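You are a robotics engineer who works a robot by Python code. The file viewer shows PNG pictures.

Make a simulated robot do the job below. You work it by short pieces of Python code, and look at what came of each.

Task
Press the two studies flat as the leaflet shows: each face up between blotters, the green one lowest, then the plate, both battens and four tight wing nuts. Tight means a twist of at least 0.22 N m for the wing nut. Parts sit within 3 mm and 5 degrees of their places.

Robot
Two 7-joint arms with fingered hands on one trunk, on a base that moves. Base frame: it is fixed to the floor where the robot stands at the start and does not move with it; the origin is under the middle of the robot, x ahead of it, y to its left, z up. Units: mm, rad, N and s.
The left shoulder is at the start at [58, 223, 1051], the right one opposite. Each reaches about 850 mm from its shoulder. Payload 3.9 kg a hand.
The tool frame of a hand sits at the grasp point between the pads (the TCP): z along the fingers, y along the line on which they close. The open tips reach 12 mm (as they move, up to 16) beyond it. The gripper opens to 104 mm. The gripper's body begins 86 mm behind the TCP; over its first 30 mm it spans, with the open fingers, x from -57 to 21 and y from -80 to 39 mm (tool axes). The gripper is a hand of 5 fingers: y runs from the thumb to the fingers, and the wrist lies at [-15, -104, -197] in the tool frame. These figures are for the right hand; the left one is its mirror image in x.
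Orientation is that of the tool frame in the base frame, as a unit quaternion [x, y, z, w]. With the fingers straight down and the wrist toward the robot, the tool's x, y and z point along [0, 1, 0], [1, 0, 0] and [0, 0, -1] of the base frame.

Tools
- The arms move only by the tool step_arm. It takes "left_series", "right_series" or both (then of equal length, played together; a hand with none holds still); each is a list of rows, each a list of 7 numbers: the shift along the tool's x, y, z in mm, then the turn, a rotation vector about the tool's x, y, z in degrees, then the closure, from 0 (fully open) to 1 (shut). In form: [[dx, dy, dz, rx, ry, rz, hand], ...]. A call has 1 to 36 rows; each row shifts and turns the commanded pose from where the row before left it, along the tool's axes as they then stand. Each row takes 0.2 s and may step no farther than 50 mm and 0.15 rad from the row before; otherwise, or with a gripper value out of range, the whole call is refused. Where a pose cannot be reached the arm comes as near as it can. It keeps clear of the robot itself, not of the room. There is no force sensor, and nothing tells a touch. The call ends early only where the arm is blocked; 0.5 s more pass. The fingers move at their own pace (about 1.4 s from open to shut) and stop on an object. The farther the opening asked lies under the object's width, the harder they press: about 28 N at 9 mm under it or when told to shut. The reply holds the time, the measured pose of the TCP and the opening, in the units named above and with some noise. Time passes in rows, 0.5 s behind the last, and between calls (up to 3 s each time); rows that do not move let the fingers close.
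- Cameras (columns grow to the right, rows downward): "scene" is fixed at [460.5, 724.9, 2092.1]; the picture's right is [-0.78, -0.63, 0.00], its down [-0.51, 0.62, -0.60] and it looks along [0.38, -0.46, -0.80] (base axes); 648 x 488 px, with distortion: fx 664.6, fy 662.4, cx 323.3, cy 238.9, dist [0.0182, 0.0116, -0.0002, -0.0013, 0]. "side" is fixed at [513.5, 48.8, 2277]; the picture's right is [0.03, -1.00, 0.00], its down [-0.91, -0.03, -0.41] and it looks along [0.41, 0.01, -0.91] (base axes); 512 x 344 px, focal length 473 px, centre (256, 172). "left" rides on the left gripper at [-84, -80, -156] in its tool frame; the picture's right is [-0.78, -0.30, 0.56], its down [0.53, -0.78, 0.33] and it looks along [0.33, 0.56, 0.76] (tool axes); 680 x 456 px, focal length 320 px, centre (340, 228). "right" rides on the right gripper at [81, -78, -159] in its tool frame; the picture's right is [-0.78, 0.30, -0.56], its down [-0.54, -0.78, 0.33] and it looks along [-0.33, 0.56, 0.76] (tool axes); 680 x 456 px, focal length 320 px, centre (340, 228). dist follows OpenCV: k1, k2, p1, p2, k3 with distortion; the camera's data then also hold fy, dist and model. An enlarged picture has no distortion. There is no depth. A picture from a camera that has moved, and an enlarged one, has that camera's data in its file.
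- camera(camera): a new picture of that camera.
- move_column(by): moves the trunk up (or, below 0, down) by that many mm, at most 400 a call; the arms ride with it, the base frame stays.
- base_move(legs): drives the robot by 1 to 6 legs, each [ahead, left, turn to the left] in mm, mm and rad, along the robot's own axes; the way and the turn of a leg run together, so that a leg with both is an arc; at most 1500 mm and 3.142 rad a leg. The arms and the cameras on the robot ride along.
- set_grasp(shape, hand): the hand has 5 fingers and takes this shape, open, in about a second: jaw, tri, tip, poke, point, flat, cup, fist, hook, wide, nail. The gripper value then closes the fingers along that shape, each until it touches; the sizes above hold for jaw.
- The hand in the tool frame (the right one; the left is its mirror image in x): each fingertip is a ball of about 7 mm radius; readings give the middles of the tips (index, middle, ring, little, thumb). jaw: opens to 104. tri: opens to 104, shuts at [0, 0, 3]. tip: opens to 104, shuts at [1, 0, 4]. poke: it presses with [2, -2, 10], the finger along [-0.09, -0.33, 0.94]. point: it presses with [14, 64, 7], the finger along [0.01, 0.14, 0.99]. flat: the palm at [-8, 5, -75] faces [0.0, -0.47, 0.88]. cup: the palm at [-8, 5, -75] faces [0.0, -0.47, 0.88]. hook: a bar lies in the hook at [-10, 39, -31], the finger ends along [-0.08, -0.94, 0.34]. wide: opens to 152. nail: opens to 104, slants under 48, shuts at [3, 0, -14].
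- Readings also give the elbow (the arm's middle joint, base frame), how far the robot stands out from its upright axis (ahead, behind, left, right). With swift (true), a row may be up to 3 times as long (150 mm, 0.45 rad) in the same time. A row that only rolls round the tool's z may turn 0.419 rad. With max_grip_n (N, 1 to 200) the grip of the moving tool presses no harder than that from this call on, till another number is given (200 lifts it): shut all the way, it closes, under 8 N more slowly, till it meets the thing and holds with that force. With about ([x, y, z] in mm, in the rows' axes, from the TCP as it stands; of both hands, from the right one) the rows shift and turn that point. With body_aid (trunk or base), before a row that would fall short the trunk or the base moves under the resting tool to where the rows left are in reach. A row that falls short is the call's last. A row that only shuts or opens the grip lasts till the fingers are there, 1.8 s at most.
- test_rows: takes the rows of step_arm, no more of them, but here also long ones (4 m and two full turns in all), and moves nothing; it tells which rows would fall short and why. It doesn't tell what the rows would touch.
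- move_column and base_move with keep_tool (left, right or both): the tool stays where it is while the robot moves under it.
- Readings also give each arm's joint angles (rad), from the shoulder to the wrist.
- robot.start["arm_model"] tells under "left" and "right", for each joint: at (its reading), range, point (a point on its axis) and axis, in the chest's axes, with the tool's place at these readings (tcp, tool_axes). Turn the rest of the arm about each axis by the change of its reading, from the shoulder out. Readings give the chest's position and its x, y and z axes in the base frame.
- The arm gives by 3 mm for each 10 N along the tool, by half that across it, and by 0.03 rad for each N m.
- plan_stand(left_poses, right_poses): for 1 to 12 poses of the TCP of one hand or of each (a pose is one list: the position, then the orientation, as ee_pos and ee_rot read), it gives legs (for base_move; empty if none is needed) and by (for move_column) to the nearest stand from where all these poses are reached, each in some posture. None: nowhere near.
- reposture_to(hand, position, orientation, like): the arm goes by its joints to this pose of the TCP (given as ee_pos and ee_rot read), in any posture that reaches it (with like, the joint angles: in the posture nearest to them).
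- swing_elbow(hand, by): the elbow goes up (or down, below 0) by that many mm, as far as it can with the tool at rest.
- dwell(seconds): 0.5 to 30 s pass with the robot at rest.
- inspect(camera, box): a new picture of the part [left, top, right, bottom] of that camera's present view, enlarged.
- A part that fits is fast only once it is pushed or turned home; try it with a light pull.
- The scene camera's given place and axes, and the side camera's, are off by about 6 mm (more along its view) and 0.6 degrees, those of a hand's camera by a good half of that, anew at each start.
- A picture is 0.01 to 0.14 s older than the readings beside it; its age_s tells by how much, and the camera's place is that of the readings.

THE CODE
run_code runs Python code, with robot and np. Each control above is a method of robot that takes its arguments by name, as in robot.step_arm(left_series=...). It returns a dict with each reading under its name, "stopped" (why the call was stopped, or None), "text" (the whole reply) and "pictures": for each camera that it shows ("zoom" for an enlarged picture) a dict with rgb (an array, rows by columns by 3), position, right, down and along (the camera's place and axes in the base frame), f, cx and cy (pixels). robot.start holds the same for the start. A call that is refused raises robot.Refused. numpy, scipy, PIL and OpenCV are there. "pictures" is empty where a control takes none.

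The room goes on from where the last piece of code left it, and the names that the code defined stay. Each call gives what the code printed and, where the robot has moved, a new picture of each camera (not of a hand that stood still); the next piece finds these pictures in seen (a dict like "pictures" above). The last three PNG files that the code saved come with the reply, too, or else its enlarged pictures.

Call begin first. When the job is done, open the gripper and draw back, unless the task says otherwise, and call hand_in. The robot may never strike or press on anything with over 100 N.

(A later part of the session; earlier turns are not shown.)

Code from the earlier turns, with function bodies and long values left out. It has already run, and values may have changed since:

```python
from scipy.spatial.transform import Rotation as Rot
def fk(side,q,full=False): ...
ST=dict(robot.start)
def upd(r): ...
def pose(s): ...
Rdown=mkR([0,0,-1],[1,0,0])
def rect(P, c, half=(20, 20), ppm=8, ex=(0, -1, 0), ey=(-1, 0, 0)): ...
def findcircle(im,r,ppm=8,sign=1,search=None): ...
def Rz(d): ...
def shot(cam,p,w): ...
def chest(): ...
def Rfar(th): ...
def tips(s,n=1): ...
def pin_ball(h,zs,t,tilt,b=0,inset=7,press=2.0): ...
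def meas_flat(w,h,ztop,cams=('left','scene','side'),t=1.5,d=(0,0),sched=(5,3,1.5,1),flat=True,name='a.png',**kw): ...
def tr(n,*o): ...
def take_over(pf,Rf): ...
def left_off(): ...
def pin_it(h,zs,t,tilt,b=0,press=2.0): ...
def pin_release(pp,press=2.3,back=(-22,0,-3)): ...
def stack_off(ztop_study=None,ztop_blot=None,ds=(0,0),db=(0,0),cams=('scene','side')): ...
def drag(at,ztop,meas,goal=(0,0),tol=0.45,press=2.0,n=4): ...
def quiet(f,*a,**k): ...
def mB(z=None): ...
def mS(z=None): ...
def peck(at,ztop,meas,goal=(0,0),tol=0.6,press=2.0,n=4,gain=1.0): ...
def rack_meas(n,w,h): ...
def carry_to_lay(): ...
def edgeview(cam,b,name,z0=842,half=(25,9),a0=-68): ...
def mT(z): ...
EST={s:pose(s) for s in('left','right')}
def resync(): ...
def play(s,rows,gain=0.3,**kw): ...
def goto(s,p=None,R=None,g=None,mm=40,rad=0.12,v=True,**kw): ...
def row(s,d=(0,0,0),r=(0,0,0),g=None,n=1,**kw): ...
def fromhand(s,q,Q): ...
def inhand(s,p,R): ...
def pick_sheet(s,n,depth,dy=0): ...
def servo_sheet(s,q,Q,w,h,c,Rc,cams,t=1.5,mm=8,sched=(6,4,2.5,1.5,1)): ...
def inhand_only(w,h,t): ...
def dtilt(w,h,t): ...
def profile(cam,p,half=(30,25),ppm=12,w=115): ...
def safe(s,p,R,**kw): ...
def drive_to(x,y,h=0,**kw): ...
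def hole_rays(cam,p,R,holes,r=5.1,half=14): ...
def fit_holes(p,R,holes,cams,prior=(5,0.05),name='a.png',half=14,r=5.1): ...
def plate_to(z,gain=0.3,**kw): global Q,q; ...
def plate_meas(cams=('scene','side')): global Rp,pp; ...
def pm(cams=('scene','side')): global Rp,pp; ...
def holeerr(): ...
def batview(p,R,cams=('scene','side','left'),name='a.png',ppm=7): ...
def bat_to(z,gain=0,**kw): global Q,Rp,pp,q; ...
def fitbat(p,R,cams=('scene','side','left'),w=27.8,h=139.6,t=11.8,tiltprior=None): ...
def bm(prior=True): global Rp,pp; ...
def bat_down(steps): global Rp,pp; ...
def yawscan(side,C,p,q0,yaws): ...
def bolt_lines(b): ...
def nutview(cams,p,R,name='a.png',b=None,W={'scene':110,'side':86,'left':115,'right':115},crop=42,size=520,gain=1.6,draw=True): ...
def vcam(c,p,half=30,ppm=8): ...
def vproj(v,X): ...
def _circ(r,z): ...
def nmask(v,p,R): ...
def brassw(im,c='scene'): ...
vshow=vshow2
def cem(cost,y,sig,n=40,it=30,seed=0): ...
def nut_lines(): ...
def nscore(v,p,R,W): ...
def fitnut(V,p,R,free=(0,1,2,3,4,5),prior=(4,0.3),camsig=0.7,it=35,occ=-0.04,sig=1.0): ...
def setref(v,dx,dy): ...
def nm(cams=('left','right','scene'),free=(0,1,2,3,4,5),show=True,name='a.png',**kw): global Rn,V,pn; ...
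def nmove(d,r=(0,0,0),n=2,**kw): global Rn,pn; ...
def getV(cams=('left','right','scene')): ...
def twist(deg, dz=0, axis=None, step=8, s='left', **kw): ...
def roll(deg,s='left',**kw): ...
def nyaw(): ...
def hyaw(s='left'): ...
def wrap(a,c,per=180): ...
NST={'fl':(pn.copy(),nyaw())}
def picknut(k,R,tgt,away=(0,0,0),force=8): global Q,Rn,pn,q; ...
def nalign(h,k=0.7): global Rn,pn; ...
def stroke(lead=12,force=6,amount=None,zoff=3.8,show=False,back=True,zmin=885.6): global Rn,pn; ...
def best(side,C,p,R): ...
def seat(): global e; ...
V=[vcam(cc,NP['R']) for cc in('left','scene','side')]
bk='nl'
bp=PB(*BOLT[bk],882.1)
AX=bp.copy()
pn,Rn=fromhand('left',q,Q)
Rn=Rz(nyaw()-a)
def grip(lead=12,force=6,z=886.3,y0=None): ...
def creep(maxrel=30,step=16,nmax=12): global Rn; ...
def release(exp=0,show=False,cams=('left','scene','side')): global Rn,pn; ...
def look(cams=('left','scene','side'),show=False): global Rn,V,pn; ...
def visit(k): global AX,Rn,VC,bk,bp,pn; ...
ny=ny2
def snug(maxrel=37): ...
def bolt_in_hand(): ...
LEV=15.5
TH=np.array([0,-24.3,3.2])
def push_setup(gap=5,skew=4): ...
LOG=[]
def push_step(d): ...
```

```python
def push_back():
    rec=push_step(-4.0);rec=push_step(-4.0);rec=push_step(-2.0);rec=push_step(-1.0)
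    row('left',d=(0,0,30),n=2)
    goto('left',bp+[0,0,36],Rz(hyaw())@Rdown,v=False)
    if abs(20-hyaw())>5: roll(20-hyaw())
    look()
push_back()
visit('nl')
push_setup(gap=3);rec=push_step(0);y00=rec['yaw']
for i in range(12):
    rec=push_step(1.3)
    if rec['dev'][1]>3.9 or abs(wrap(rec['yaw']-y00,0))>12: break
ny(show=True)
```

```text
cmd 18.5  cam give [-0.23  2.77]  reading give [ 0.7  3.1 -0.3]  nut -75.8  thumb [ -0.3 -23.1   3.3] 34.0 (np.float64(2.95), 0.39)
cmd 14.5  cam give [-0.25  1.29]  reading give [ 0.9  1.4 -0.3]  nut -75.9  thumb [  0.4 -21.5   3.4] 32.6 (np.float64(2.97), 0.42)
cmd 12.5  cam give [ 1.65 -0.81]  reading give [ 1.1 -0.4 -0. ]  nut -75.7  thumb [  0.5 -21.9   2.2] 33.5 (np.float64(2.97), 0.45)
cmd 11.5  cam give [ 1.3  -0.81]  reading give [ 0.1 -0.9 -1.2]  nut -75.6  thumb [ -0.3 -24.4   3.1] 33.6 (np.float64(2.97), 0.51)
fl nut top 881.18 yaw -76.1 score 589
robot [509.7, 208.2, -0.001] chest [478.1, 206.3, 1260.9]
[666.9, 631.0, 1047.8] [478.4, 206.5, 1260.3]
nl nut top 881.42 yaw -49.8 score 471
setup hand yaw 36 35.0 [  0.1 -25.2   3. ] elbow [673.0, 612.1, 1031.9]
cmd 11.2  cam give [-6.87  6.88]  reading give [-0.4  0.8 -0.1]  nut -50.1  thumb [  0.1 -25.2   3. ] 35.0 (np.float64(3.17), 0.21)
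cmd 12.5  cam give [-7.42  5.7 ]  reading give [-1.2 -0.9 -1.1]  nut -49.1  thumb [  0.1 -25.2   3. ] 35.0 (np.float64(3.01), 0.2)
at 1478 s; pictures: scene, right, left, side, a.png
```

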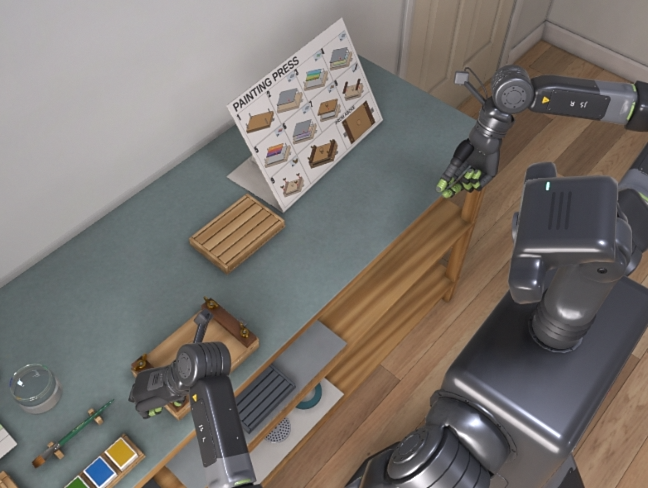

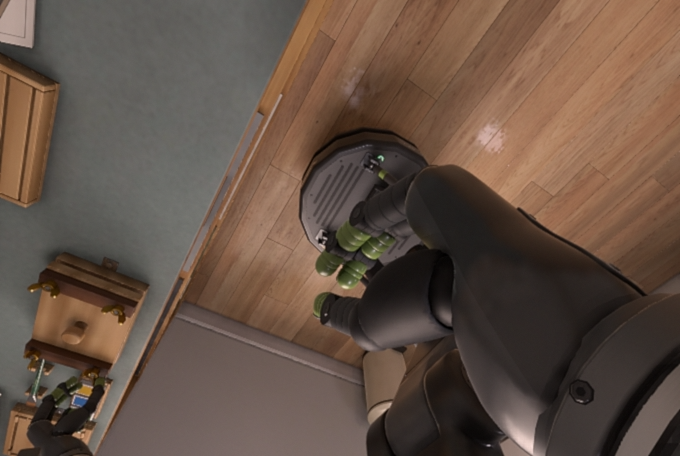

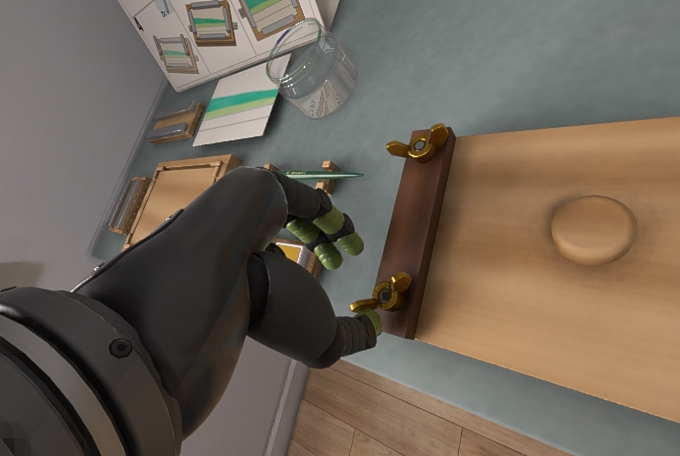

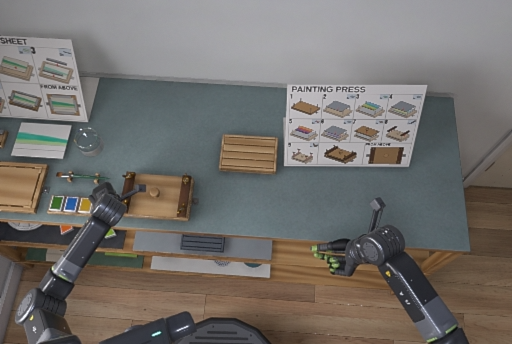

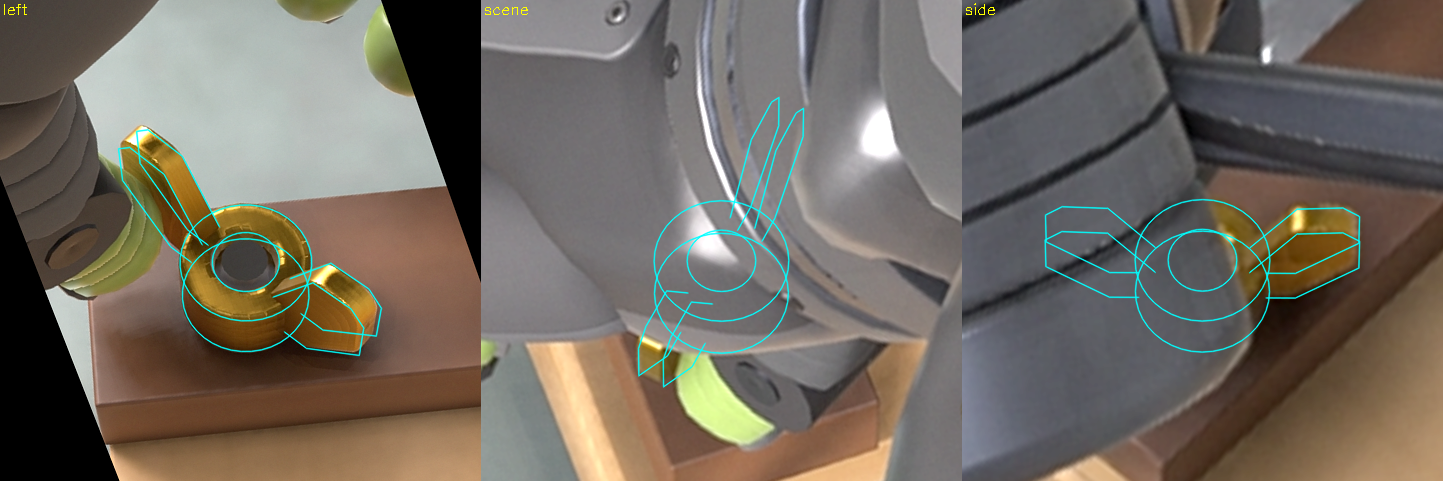

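```python
def bolt_in_hand():
    p,R=pose('left');a=shot('left',bp,115);best=None
    for r_,sg,z in ((3.0,-1,882.1),(4.35,1,881.4)):
        c0=np.array([bp[0],bp[1],z]);im=rect(a,c0,(r_+4.2,r_+4.2),10)
        c,rr,s,e_=findcircle(im,r_,ppm=10,sign=sg);n=(im.shape[0]-1)/2
        if best is None or s>best[0]: best=(s,c0+np.array([-(c[1]-n),-(c[0]-n),0])/10,rr,z)
    s,y,rr,z=best;o=R.T@(a['position']-p);d=R.T@(y-a['position']);zt=EST['left'][0][2]-z
    return o+d*(zt-o[2])/d[2],'r%.2f s%.2f'%(rr,s)
rec=push_step(0)
for i in range(12):
    rec=push_step(1.3)
    if rec['dev'][1]>3.9 or abs(wrap(rec['yaw']-y00,0))>12: break
ny(show=True)
```

```text
cmd 12.5  cam give [-2.62  1.74]  reading give [-1.2 -0.9 -1.1]  nut -49.3  thumb [  0.1 -25.2   3. ] 35.0 r2.69 s0.22
cmd 13.8  cam give [ 0.76 -2.61]  reading give [ 0.6 -0.9  0.9]  nut -48.9  thumb [ -0.5 -25.7   3.1] 35.1 r4.28 s0.20
cmd 15.1  cam give [-2.6   0.11]  reading give [-0.8 -0.8  2.5]  nut -48.9  thumb [ -0.5 -25.7   3.1] 35.6 r2.74 s0.21
cmd 16.4  cam give [ 0.92 -0.61]  reading give [-0.1 -0.6  0.3]  nut -48.6  thumb [  0.7 -27.    3.4] 34.4 r4.26 s0.22
cmd 17.7  cam give [-1.24 -0.24]  reading give [-0.9  0.5  0.4]  nut -48.8  thumb [  0.7 -27.    3.4] 36.2 r4.35 s0.23
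cmd 19.0  cam give [-0.84 -0.92]  reading give [-0.6  0.1  0.7]  nut -48.5  thumb [ -0.1 -28.3   4.3] 34.1 r4.34 s0.26
cmd 20.3  cam give [0.85 2.57]  reading give [-0.1  2.5 -1.1]  nut -49.0  thumb [ -0.7 -27.5   2.8] 36.0 r4.40 s0.26
cmd 21.6  cam give [-0.63  1.73]  reading give [-0.3  2.1  0.2]  nut -49.3  thumb [  0.  -28.6   3.6] 35.0 r4.37 s0.29
cmd 22.9  cam give [-0.78  2.9 ]  reading give [-0.4  3.2  0.3]  nut -49.4  thumb [  0.  -28.6   3.6] 35.5 r4.37 s0.29
cmd 24.2  cam give [-0.99  4.21]  reading give [-0.4  4.5  0.2]  nut -50.7  thumb [  0.  -28.6   3.6] 34.8 r4.36 s0.26
at 1485 s; pictures: scene, left, side, a.png
```

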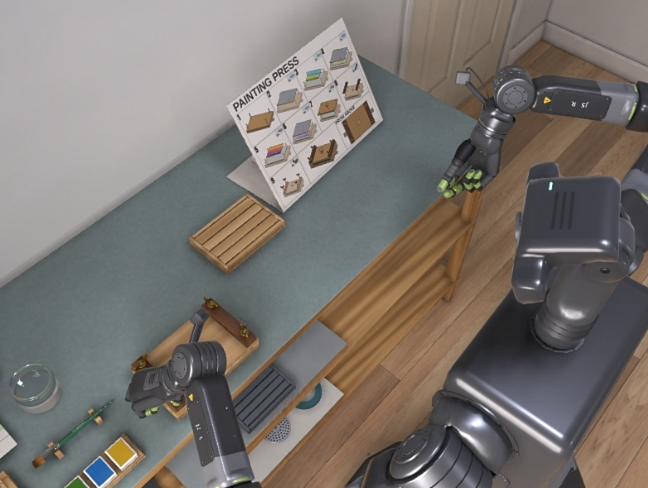

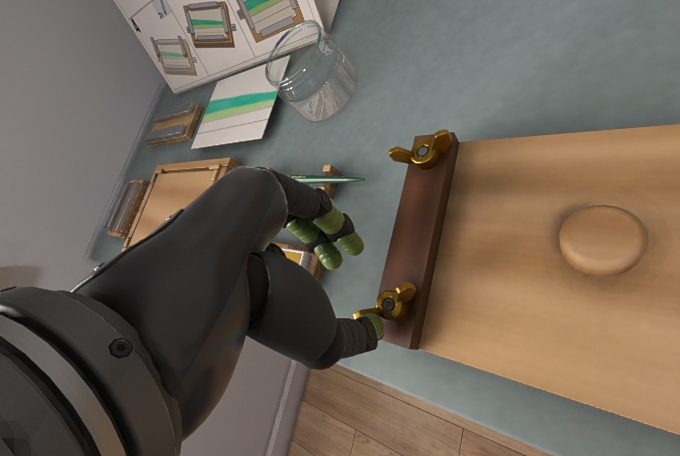

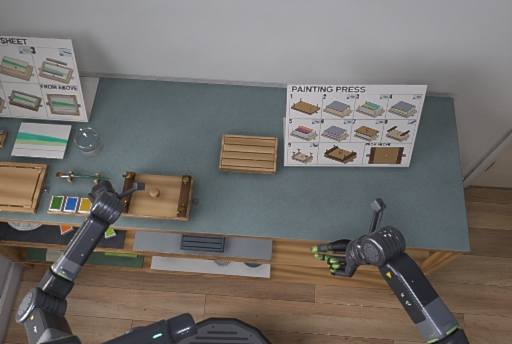

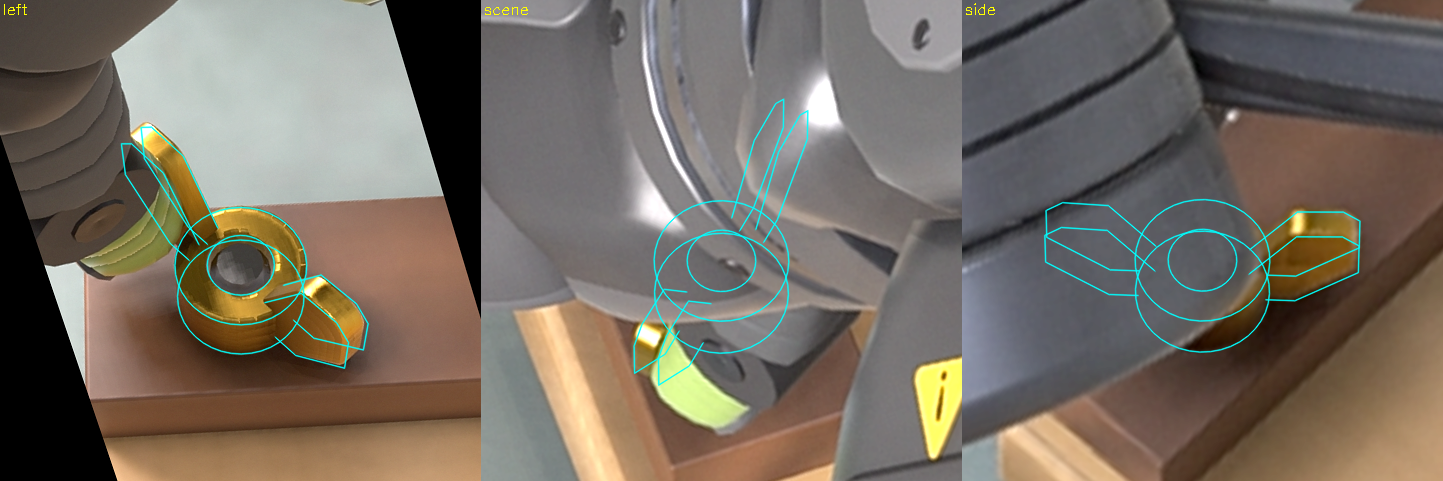

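```python
def bodystate():
    c,Rc=chest();pf,Rf=fk('left',np.array(ST['left_joint angles']))
    print('chest',c,'rot',Rot.from_matrix(Rc).as_rotvec(degrees=True).round(2),'robot',ST['robot x, y, heading'],'q',ST['left_joint angles'],'fk',(c+Rc@pf).round(1),'tcp',pose('left')[0],'rot err',Rot.from_matrix(pose('left')[1]@EST['left'][1].T).as_rotvec(degrees=True).round(2))
bodystate()
upd(robot.dwell(seconds=2));bodystate();rec=push_step(0)
rec=push_step(-4);bodystate()
rec=push_step(-4);bodystate()
rec=push_step(-4);bodystate()
upd(robot.dwell(seconds=2));bodystate();rec=push_step(0)
```

```text
chest [ 476.7  205.3 1260.1] rot [0.11 0.02 0.19] robot [509.9, 208.1, -0.001] q [0.55, 0.613, -0.599, 1.663, 0.215, -1.527, 1.131] fk [1024.4  514.2  891.5] tcp [1026.2  514.6  890.2] rot err [-0.17  0.34  0.19]
chest [ 476.6  205.3 1260.1] rot [0.11 0.01 0.19] robot [510.0, 208.1, -0.001] q [0.55, 0.613, -0.599, 1.663, 0.216, -1.525, 1.131] fk [1024.6  513.8  891.6] tcp [1026.   514.5  889.9] rot err [-0.17  0.34  0.09]
cmd 24.2  cam give [3.11 2.87]  reading give [-0.5  4.7 -0.1]  nut -56.6  thumb [ -1.2 -25.9   3.2] 34.1 r4.40 s0.18
cmd 20.2  cam give [-2.78  5.08]  reading give [-1.4  4.1 -0.9]  nut -56.4  thumb [ -0.1 -23.5   3.2] 32.9 r2.88 s0.20
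chest [ 476.9  205.7 1260.1] rot [0.1  0.02 0.2 ] robot [510.0, 208.1, -0.001] q [0.543, 0.614, -0.599, 1.676, 0.211, -1.532, 1.136] fk [1021.9  512.7  891.3] tcp [1022.7  513.3  889.1] rot err [-0.22  0.24  0.34]
cmd 16.2  cam give [-0.73  2.39]  reading give [ 0.1  1.  -1.6]  nut -57.2  thumb [ -0.5 -21.8   2.8] 32.7 r2.92 s0.21
chest [ 477.9  207.2 1260.2] rot [0.07 0.05 0.2 ] robot [510.0, 208.1, -0.001] q [0.539, 0.613, -0.6, 1.684, 0.206, -1.539, 1.141] fk [1020.8  512.7  890.9] tcp [1022.9  511.5  888.4] rot err [0.03 0.24 0.24]
cmd 12.2  cam give [-2.56  0.63]  reading give [-1.6 -1.7 -0.7]  nut -56.8  thumb [  0.9 -20.8   1.5] 33.1 r2.80 s0.26
chest [ 478.3  206.  1260.4] rot [0.05 0.09 0.2 ] robot [510.0, 208.1, -0.001] q [0.534, 0.614, -0.6, 1.695, 0.199, -1.545, 1.147] fk [1019.   510.7  891.3] tcp [1020.8  512.1  889.3] rot err [-0.02  0.14  0.34]
chest [ 478.6  206.2 1260.4] rot [0.05 0.11 0.19] robot [510.0, 208.1, -0.001] q [0.536, 0.614, -0.599, 1.696, 0.201, -1.546, 1.147] fk [1019.8  510.5  892.4] tcp [1021.9  512.   889.4] rot err [-0.02  0.14  0.34]
cmd 12.2  cam give [-0.19 -3.09]  reading give [-0.9 -2.5 -0.6]  nut -57.0  thumb [ -0.2 -26.1   2.6] 33.4 r4.26 s0.22
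at 1491 s; pictures: scene, left, side, 3833_zoom.png, 3834_zoom.png, 3835_zoom.png
```

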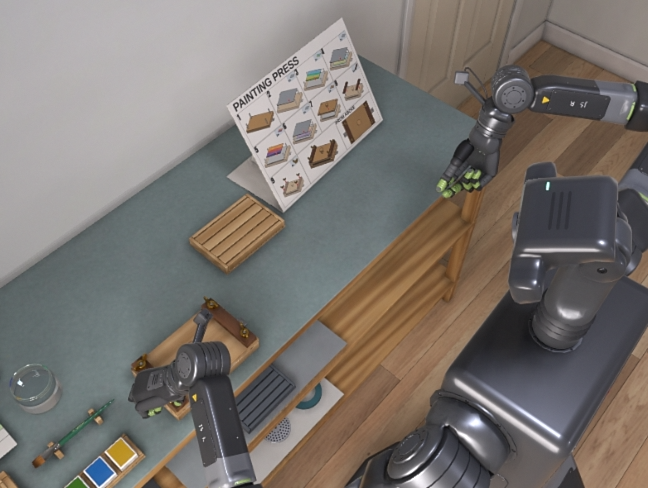

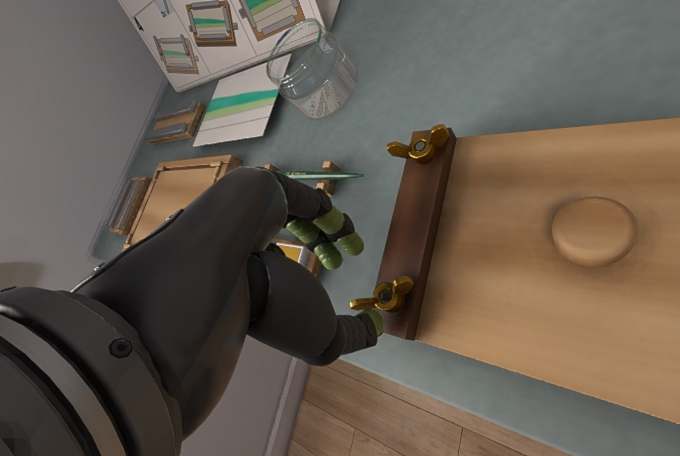

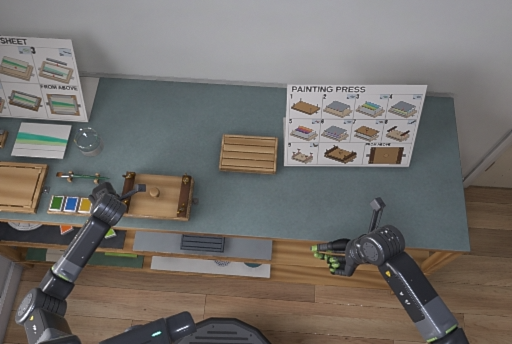

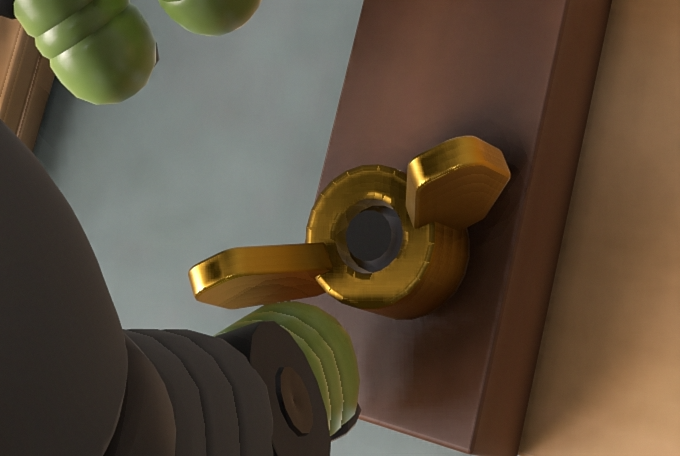

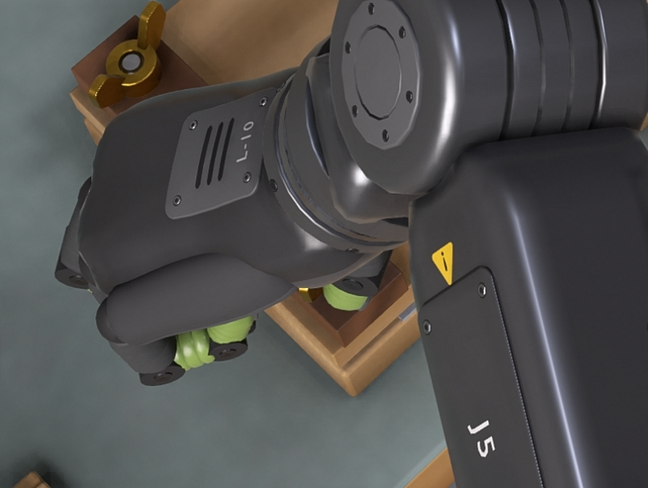

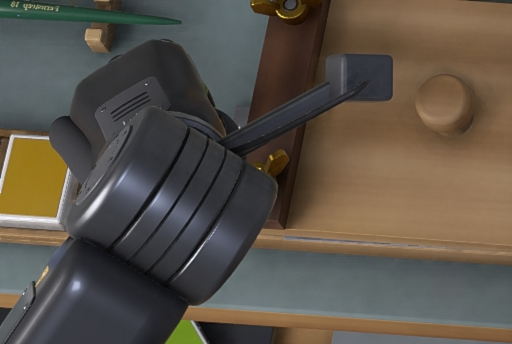

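```python
def push_step(d,wait=0):
    global Rn,V
    if d: row('left',d=EST['left'][1]@[0,d,0],n=2,gain=0)
    if wait: upd(robot.dwell(seconds=wait))
    V=getV(('left','scene','side'));c=np.array([AX[0],AX[1],pn[2]]);y=nyaw()
    _,Rn,s=fitnut(V,c,Rz(y),free=(5,),prior=(4,0.5),camsig=2.5,sig=1.0,it=20);y=y+wrap(nyaw()-y,0,360)
    p1,R1=pose('left');p,R=EST['left'];o=R1.T@(V[0]['o']-p1);dd=R1.T@(c+V[0]['o2']-V[0]['o']);u=o+dd*(p[2]-c[2]-o[2])/dd[2];ue=R.T@(c-p)
    th=np.array(ST['left_fingertips'])[4];w=Rz(wrap(y,hyaw()+90))@[1,0,0];lev=(R@(th-u))@w
    rec=dict(k=bk,dev=u-ue,rd=R.T@(p-p1),yaw=y,th=th,cmd=-ue[1],lev=lev);rec['g']=(rec['dev'][1]+rec['rd'][1])/2;LOG.append(rec)
    print('cmd %.1f give cam %.1f read %.1f (x %.1f z %.1f) nut %.1f lever %.1f thumb %.1f chest'%(rec['cmd'],rec['dev'][1],rec['rd'][1],rec['rd'][0],rec['rd'][2],y,lev,th[1]),ST['chest position'])
    return rec
def unload():
    for d in (-4,-4,-4,-3): row('left',d=EST['left'][1]@[0,d,0],n=2,gain=0)
    rec=push_step(0,wait=1)
    row('left',d=(0,0,30),n=2);goto('left',bp+[0,0,36],Rz(hyaw())@Rdown,v=False)
    if abs(20-hyaw())>5: roll(20-hyaw())
    look()
def tighten(target=6.8,skew=8):
    push_setup(gap=3,skew=skew);r0=push_step(0);r1=push_step(1.5);base=(r0['g']+r1['g'])/2;print('base',base);y00=r1['yaw'];rec=push_step(4.5);done=False
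    for i in range(14):
        rec=push_step(1.5,wait=1.5 if rec['g']-base>2.5 else 0)
        if ST.get('stopped'): break
        if rec['g']-base>target: done=True;break
        if y00-rec['yaw']>20 or rec['lev']>18.5: break
    vshow(V,np.array([AX[0],AX[1],pn[2]]),Rn,None);print('give %.1f turned %.1f done'%(rec['g']-base,y00-rec['yaw']),done)
    unload();return done
row('left',d=(0,0,30),n=2);look()
tighten()
```

```text
nl nut top 881.39 yaw -57.5 score 420
setup hand yaw 25 33.4 [ -0.2 -26.1   2.6] elbow [660.9, 627.8, 1042.6]
cmd 10.6 give cam -0.3 read -0.2 (x 0.5 z 0.8) nut -55.5 lever 15.5 thumb -26.1 chest [480.1, 208.5, 1260.0]
cmd 12.1 give cam 1.0 read 0.9 (x -0.2 z -0.8) nut -56.5 lever 16.6 thumb -26.1 chest [480.2, 208.4, 1260.0]
base 0.35226948588550167
cmd 16.6 give cam -0.2 read 0.4 (x -0.1 z 0.0) nut -56.4 lever 14.4 thumb -27.5 chest [480.0, 208.2, 1260.0]
cmd 18.1 give cam 1.5 read 0.3 (x 0.2 z -1.0) nut -56.4 lever 14.5 thumb -27.6 chest [479.7, 208.1, 1260.0]
cmd 19.6 give cam 2.0 read 1.8 (x -0.3 z -0.7) nut -56.6 lever 15.2 thumb -27.6 chest [477.6, 207.1, 1262.1]
cmd 21.1 give cam 3.6 read 3.2 (x -0.0 z -1.1) nut -56.9 lever 14.8 thumb -27.6 chest [477.3, 207.0, 1260.6]
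cmd 22.6 give cam 5.5 read 5.5 (x -0.0 z -1.1) nut -57.5 lever 15.8 thumb -27.0 chest [476.5, 205.3, 1260.6]
cmd 24.1 give cam 6.5 read 7.0 (x 0.9 z 0.5) nut -58.4 lever 15.0 thumb -26.7 chest [476.0, 204.9, 1260.6]
cmd 25.6 give cam 4.9 read 5.7 (x 1.5 z -0.2) nut -63.7 lever 13.0 thumb -26.5 chest [474.1, 205.9, 1260.3]
cmd 27.1 give cam 8.5 read 6.9 (x 0.6 z -1.8) nut -67.4 lever 13.2 thumb -27.1 chest [473.8, 205.9, 1260.3]
give 7.3 turned 10.9 done True
cmd 12.1 give cam -0.8 read -0.7 (x -0.2 z -1.3) nut -67.3 lever 13.3 thumb -24.8 chest [479.2, 205.9, 1261.4]
nl nut top 881.14 yaw -67.4 score 505
at 1514 s; pictures: scene, left, side, a.png
```

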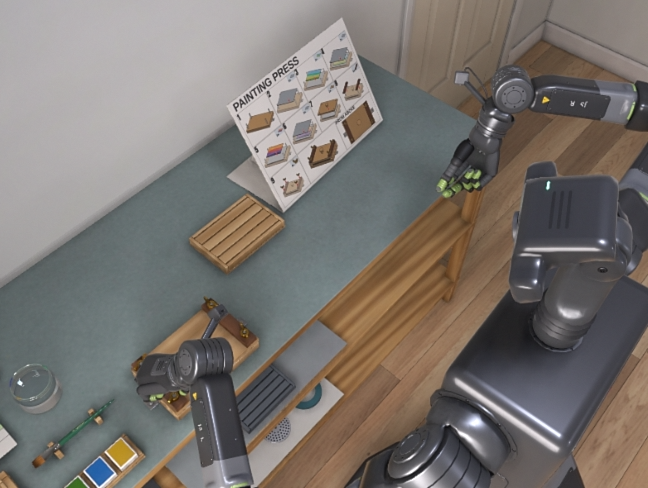

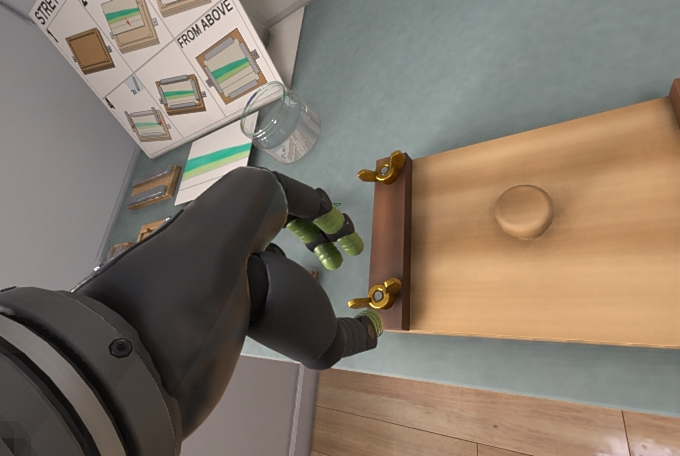

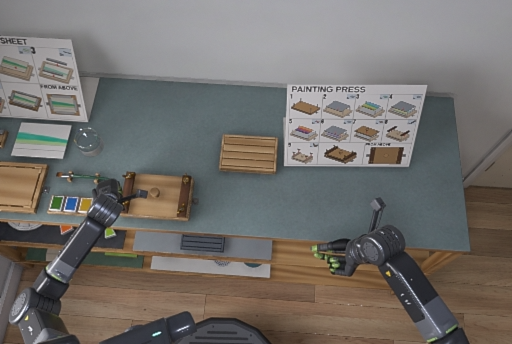

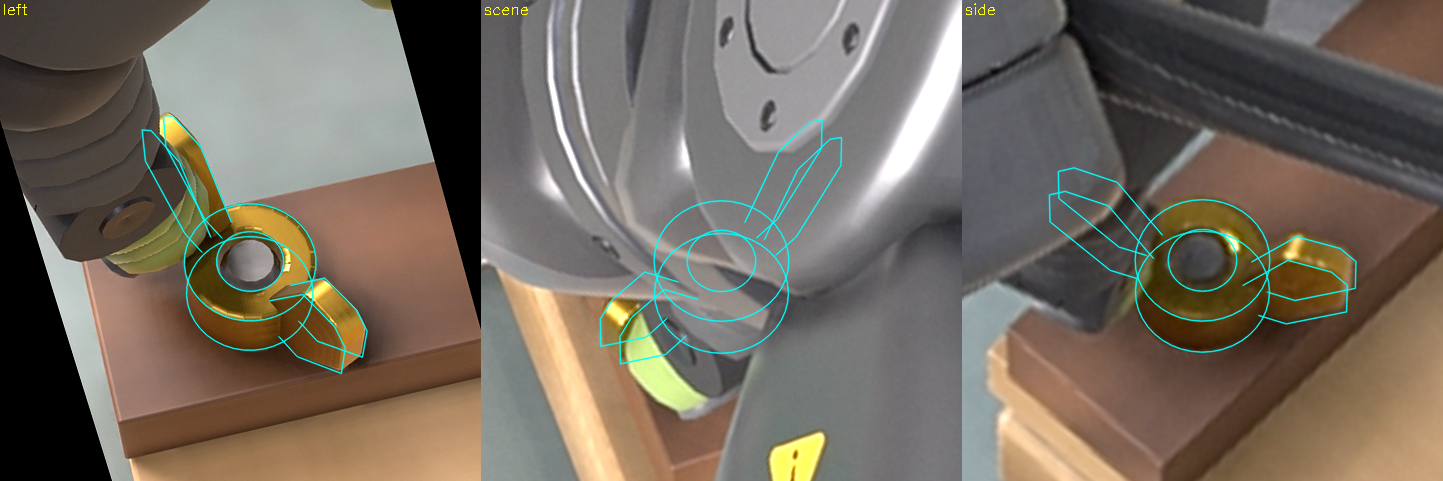

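```python
push_setup(gap=1.5,skew=0);r0=push_step(0,wait=1)
for F in (8,14,20,26):
    row('left',g=1.0,n=1,max_grip_n=F,gain=0);print('F',F,'open',ST['left_opening'],np.array(ST['left_fingertips'])[[0,1,4]].tolist())
    rec=push_step(0,wait=2);rec=push_step(0,wait=2)
    if rec['g']>8 or abs(rec['yaw']-r0['yaw'])>10: break
vshow(V,np.array([AX[0],AX[1],pn[2]]),Rn,None)
```

```text
setup hand yaw 23 36.1 [ -0.5 -26.2   3.8] elbow [662.5, 630.8, 1044.7]
cmd 14.4 give cam -0.6 read -0.7 (x -0.8 z 0.2) nut -66.1 lever 16.2 thumb -26.2 chest [479.2, 205.9, 1261.7]
F 8 open 4.1 [[-6.6, -2.0, 3.4], [9.0, 1.7, 0.8], [0.3, -19.4, 3.2]]
cmd 14.4 give cam 3.6 read 3.4 (x -0.3 z -1.0) nut -66.6 lever 15.7 thumb -19.4 chest [476.7, 207.7, 1260.5]
cmd 14.4 give cam 3.9 read 3.6 (x -0.2 z -1.3) nut -66.6 lever 15.4 thumb -19.4 chest [476.7, 207.7, 1260.5]
F 14 open 2.7 [[-7.0, -3.6, 2.3], [10.1, -3.0, -0.5], [0.5, -18.0, 2.8]]
cmd 14.4 give cam 4.5 read 3.0 (x -0.9 z -1.4) nut -67.3 lever 15.0 thumb -18.3 chest [477.1, 207.2, 1261.3]
cmd 14.4 give cam 4.5 read 3.0 (x -0.9 z -1.4) nut -67.4 lever 15.0 thumb -18.3 chest [477.1, 207.2, 1261.3]
F 20 open 0.0 [[-8.7, -4.4, 1.5], [10.6, -6.6, -3.7], [-1.3, -15.8, 3.0]]
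cmd 14.4 give cam 4.9 read 3.5 (x 0.7 z -0.8) nut -77.0 lever 13.5 thumb -15.1 chest [476.1, 206.7, 1261.4]
cmd 14.4 give cam 4.9 read 3.5 (x 0.8 z -0.8) nut -77.0 lever 13.4 thumb -15.1 chest [476.2, 206.7, 1261.4]
at 1533 s; pictures: scene, left, side, a.png
```

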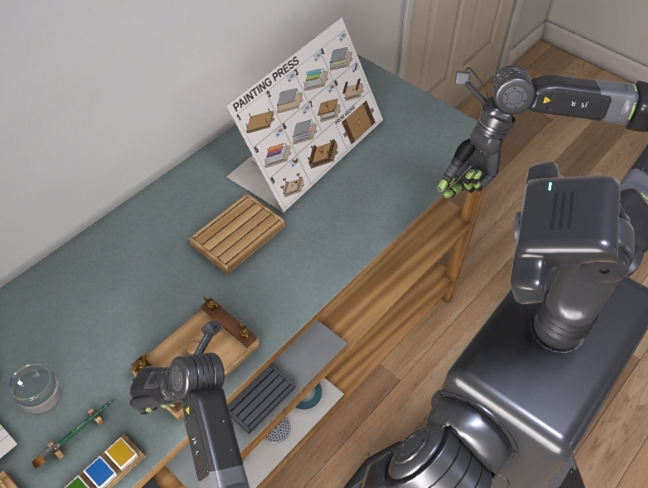

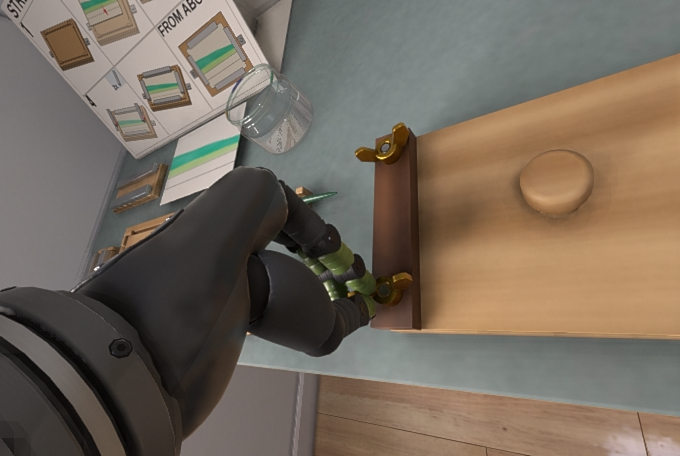

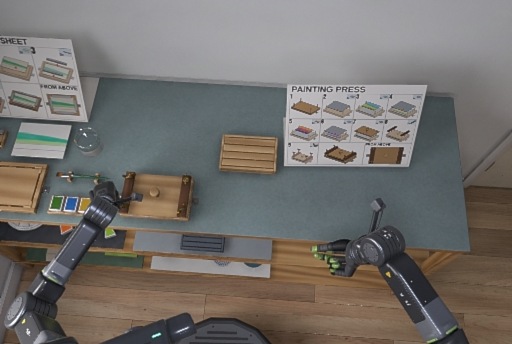

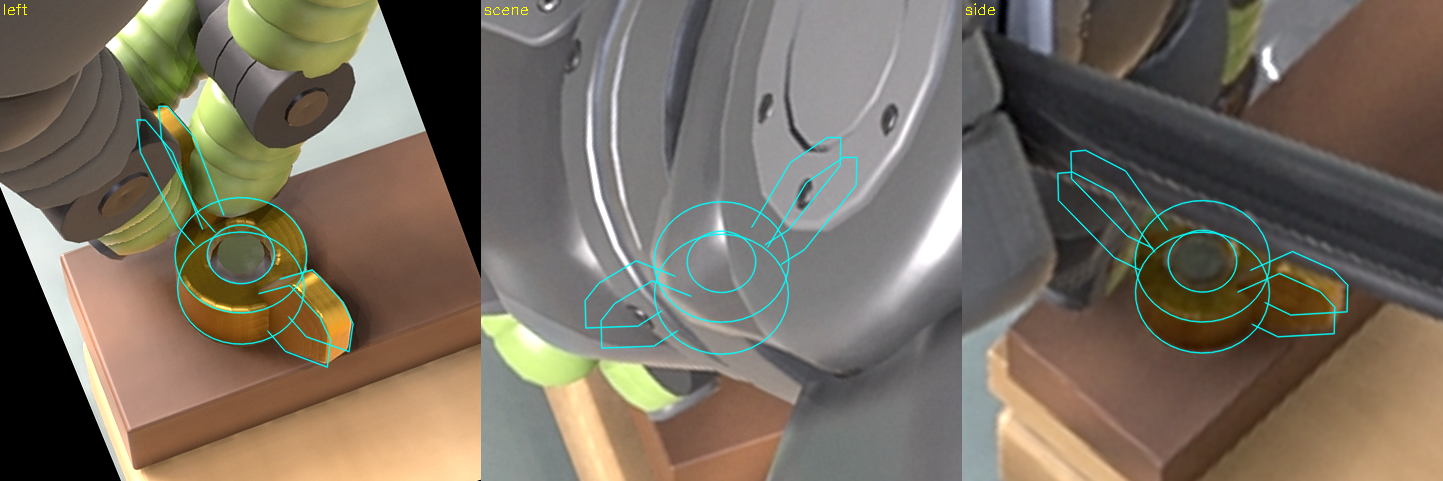

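```python
row('left',g=0.66,n=1,gain=0);row('left',d=EST['left'][1]@[0,-2,0],n=1,gain=0);row('left',d=(0,0,32),n=2);goto('left',bp+[0,0,36],Rz(20)@Rdown,v=False);look()
y0=wrap(nyaw()+90,0);R=Rz(y0)@Rdown
goto('left',bp+[0,0,38]+R@[0,28,0],R,g=0.27,v=False);th=np.array(ST['left_fingertips'])[4];print(th,ST['left_opening'])
ball=np.array([AX[0],AX[1],881.6])+R@[0,-(8.45+7+1.5),0];p=ball-R@th
goto('left',p+[0,0,20],R,v=False);goto('left',p,R,mm=6);print(tips('left').round(1))
r0=push_step(0,wait=1)
for F in (3,6,12,20):
    row('left',g=1.0,n=1,max_grip_n=F,gain=0);rec=push_step(0,wait=3);print('F',F,'open',ST['left_opening'],np.array(ST['left_fingertips'])[[0,1,4]].tolist())
    if rec['g']>7: break
vshow(V,np.array([AX[0],AX[1],pn[2]]),Rn,None)
```

```text
nl nut top 881.02 yaw -77.2 score 471
[  0.2 -44.9   3.1] 74.2
left at [1046.9  496.8  885.4] err [0.3  0.16 0.7 ] rot [-0.1 -0.2 -0.1] open 76.2
[[1092.   497.8  881.4]
 [1089.4  514.5  881.5]
 [1034.5  520.5  940.3]
 [1030.9  530.3  947.5]
 [1002.   486.6  882. ]]
cmd 28.1 give cam -0.2 read -0.5 (x 0.1 z 1.0) nut -77.0 lever -1.1 thumb -46.1 chest [479.4, 206.6, 1261.7]
cmd 28.1 give cam -0.4 read 0.8 (x 0.8 z 0.9) nut -77.1 lever -0.7 thumb -42.0 chest [477.7, 206.7, 1260.6]
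F 3 open 15.9 [[-7.5, 0.1, 3.5], [8.9, -3.5, 3.0], [0.2, -42.0, 3.1]]
cmd 28.1 give cam 3.6 read 3.4 (x 1.3 z -1.7) nut -77.3 lever -4.4 thumb -38.9 chest [477.2, 206.5, 1260.8]
F 6 open 11.8 [[-7.1, -5.2, 2.0], [8.8, -4.3, 1.5], [-0.3, -38.9, 3.1]]
cmd 28.1 give cam 6.3 read 5.7 (x 0.4 z -1.8) nut -77.0 lever -2.5 thumb -36.1 chest [475.7, 206.2, 1261.4]
F 12 open 9.2 [[-6.1, -8.4, 0.0], [9.7, -7.9, 0.1], [-0.4, -36.1, 2.9]]
cmd 28.1 give cam 7.9 read 7.7 (x 0.4 z -1.5) nut -76.5 lever -3.8 thumb -33.9 chest [475.1, 205.2, 1260.3]
F 20 open 4.3 [[-5.2, -9.8, -1.1], [9.7, -11.3, -1.8], [-1.8, -33.9, 3.1]]
at 1564 s; pictures: scene, left, side, a.png
```

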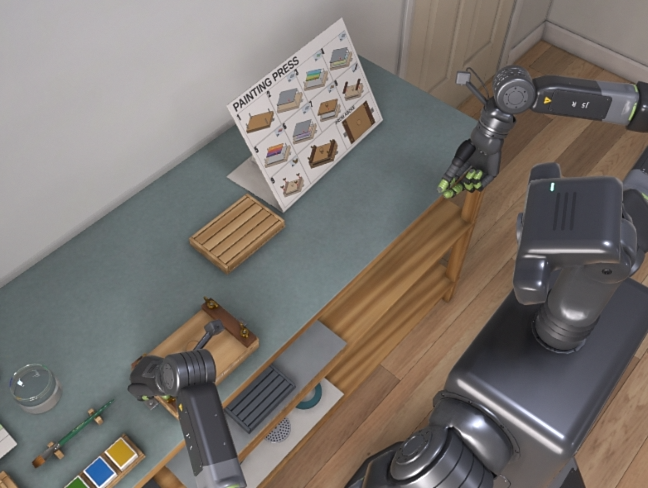

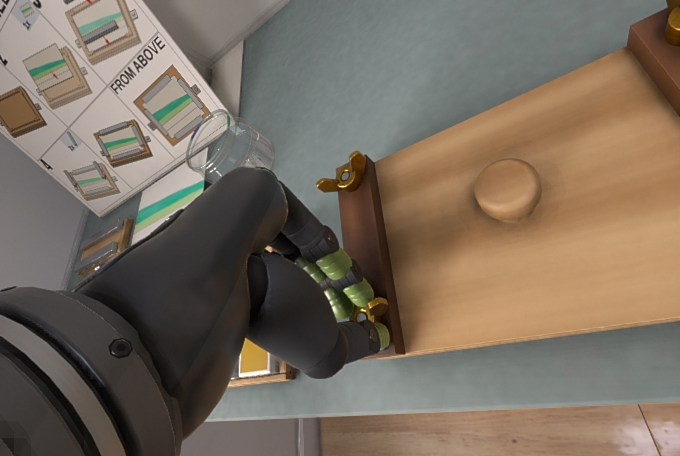

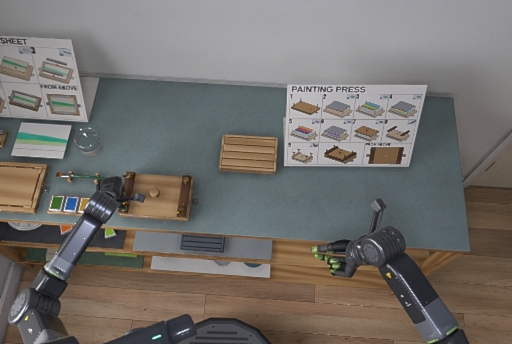

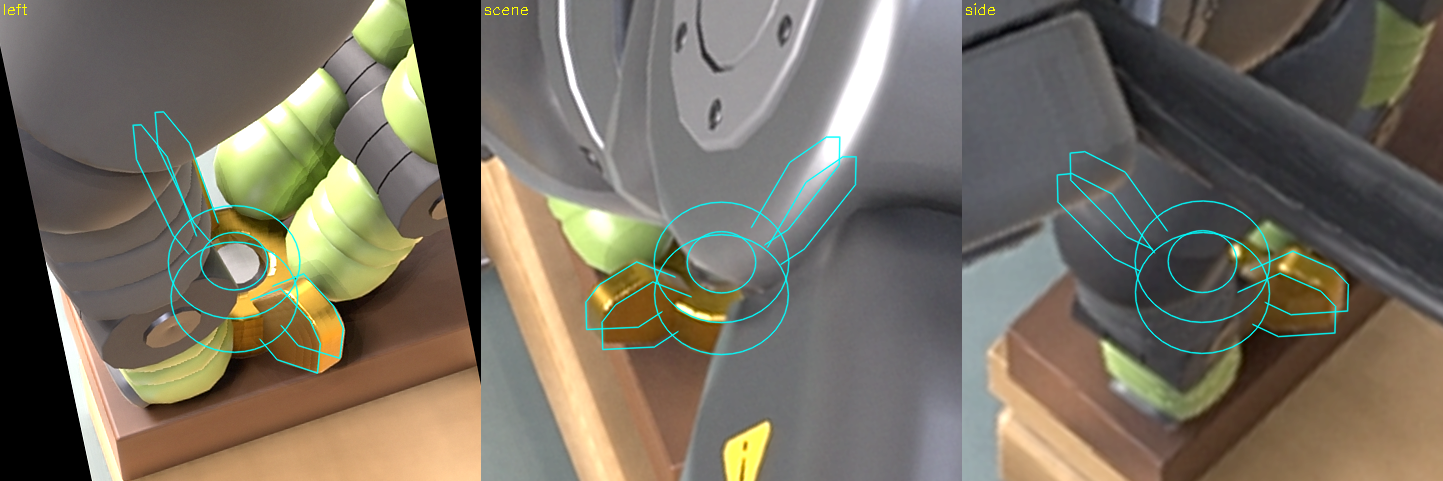

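```python
row('left',g=0.45,n=1,gain=0,max_grip_n=200);row('left',d=(0,0,36),n=2);goto('left',bp+[0,0,38],Rz(20)@Rdown,g=0.66,v=False);look()
LEV=17.0
def tighten(target=9.0,skew=7,fast=0):
    push_setup(gap=3,skew=skew);r0=push_step(0);r1=push_step(1.0);base=(r0['g']+r1['g'])/2;print('base %.1f'%base);y00=r1['yaw'];rec=push_step(5.5);done=False;gp=0
    for i in range(16):
        g_=rec['g']-base;rec=push_step(2.0 if g_<4.5 else 1.3,wait=1.5 if g_>2.5 else 0)
        if ST.get('stopped'): break
        if rec['g']-base>target: done=True;break
        if y00-rec['yaw']>17 or rec['lev']>19.3 or rec['lev']<13: break
    rec2=push_step(0,wait=2)
    vshow(V,np.array([AX[0],AX[1],pn[2]]),Rn,None);print('give %.1f lever %.1f turned %.1f done'%(rec2['g']-base,rec2['lev'],y00-rec2['yaw']),done)
    for d in (-4,-4): row('left',d=EST['left'][1]@[0,d,0],n=2,gain=0)
    unload();return done
tighten()
```

```text
nl nut top 881.02 yaw -77.2 score 510
setup hand yaw 6 36.5 [ -0.2 -25.7   3.2] elbow [652.3, 646.6, 1055.4]
cmd 10.3 give cam 0.2 read 0.7 (x 0.3 z -0.3) nut -77.0 lever 16.5 thumb -25.7 chest [478.2, 206.9, 1260.3]
cmd 11.3 give cam 1.2 read -0.3 (x -0.6 z -0.9) nut -77.1 lever 17.1 thumb -25.7 chest [478.2, 206.9, 1260.3]
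base 0.5
cmd 16.8 give cam 0.7 read 0.1 (x 1.0 z -0.5) nut -76.2 lever 15.8 thumb -27.2 chest [477.9, 207.5, 1259.9]
cmd 18.8 give cam -1.2 read -0.2 (x 0.2 z -0.1) nut -75.2 lever 15.8 thumb -27.8 chest [477.4, 207.3, 1259.9]
cmd 20.8 give cam 3.4 read 2.9 (x -0.4 z -1.1) nut -75.2 lever 16.3 thumb -28.0 chest [477.2, 206.3, 1259.9]
cmd 22.8 give cam 6.0 read 5.6 (x 0.2 z -1.3) nut -76.6 lever 16.6 thumb -28.1 chest [475.7, 207.2, 1260.6]
cmd 24.1 give cam 8.0 read 6.9 (x -0.0 z -1.7) nut -78.2 lever 16.2 thumb -25.8 chest [474.5, 207.8, 1259.6]
cmd 25.4 give cam 8.2 read 6.5 (x 0.0 z -2.7) nut -80.3 lever 14.3 thumb -26.6 chest [474.4, 207.7, 1259.6]
cmd 26.7 give cam 6.7 read 6.0 (x 0.4 z -1.5) nut -83.4 lever 16.2 thumb -28.1 chest [474.2, 207.7, 1259.6]
cmd 28.0 give cam 7.1 read 6.6 (x 0.9 z -1.8) nut -88.6 lever 13.6 thumb -26.7 chest [473.8, 206.5, 1260.3]
cmd 29.3 give cam 6.9 read 6.4 (x -0.8 z -1.5) nut -90.0 lever 14.6 thumb -27.6 chest [473.7, 206.4, 1260.3]
cmd 30.6 give cam 7.2 read 7.3 (x 0.9 z -0.1) nut -94.7 lever 14.3 thumb -28.3 chest [473.6, 206.5, 1260.3]
cmd 30.6 give cam 6.5 read 5.8 (x 0.2 z -2.4) nut -95.4 lever 14.3 thumb -28.0 chest [474.0, 206.5, 1260.3]
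give 5.7 lever 14.3 turned 18.4 done False
cmd 7.6 give cam -0.6 read -1.3 (x 0.6 z 0.6) nut -96.9 lever 9.9 thumb -26.5 chest [477.8, 206.8, 1260.8]
nl nut top 881.09 yaw -95.9 score 469
at 1604 s; pictures: scene, left, side, a.png
```

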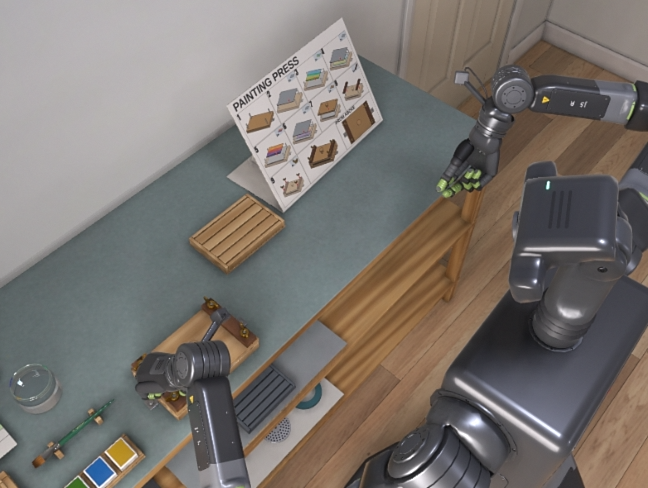

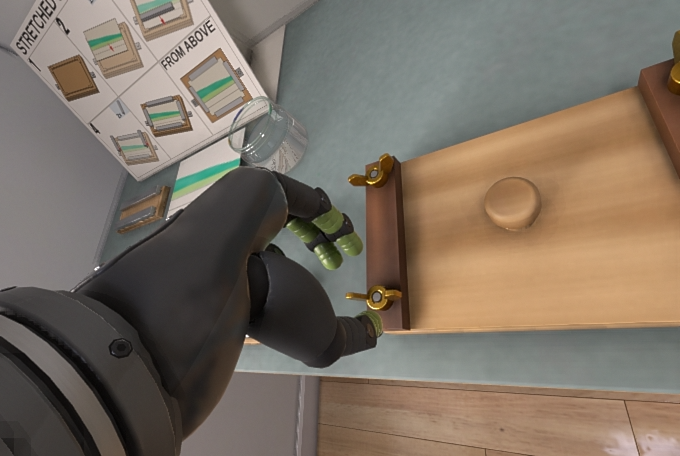

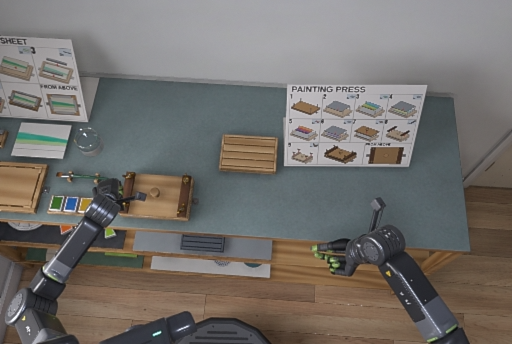

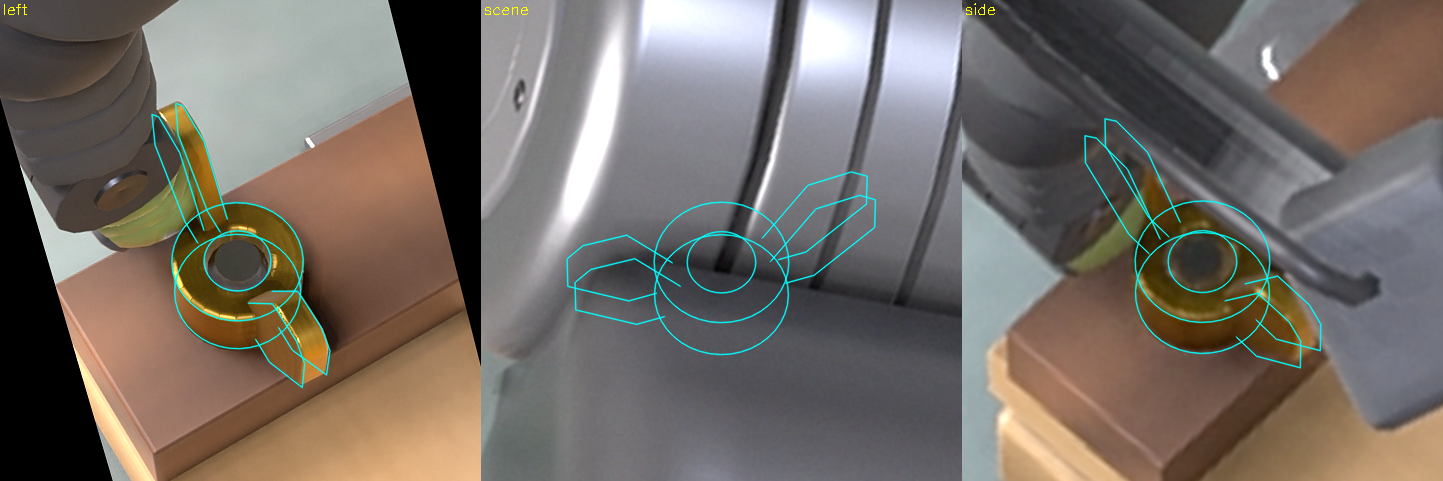

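```python
visit('fr')
```

```text
robot [595.3, 13.2, 0.006] chest [566.1, 12.4, 1259.7]
[757.7, 437.5, 1048.8] [566.6, 12.3, 1260.7]
fr nut top 881.52 yaw 3.1 score 484
at 1610 s; pictures: scene, right, left, side, a.png
```

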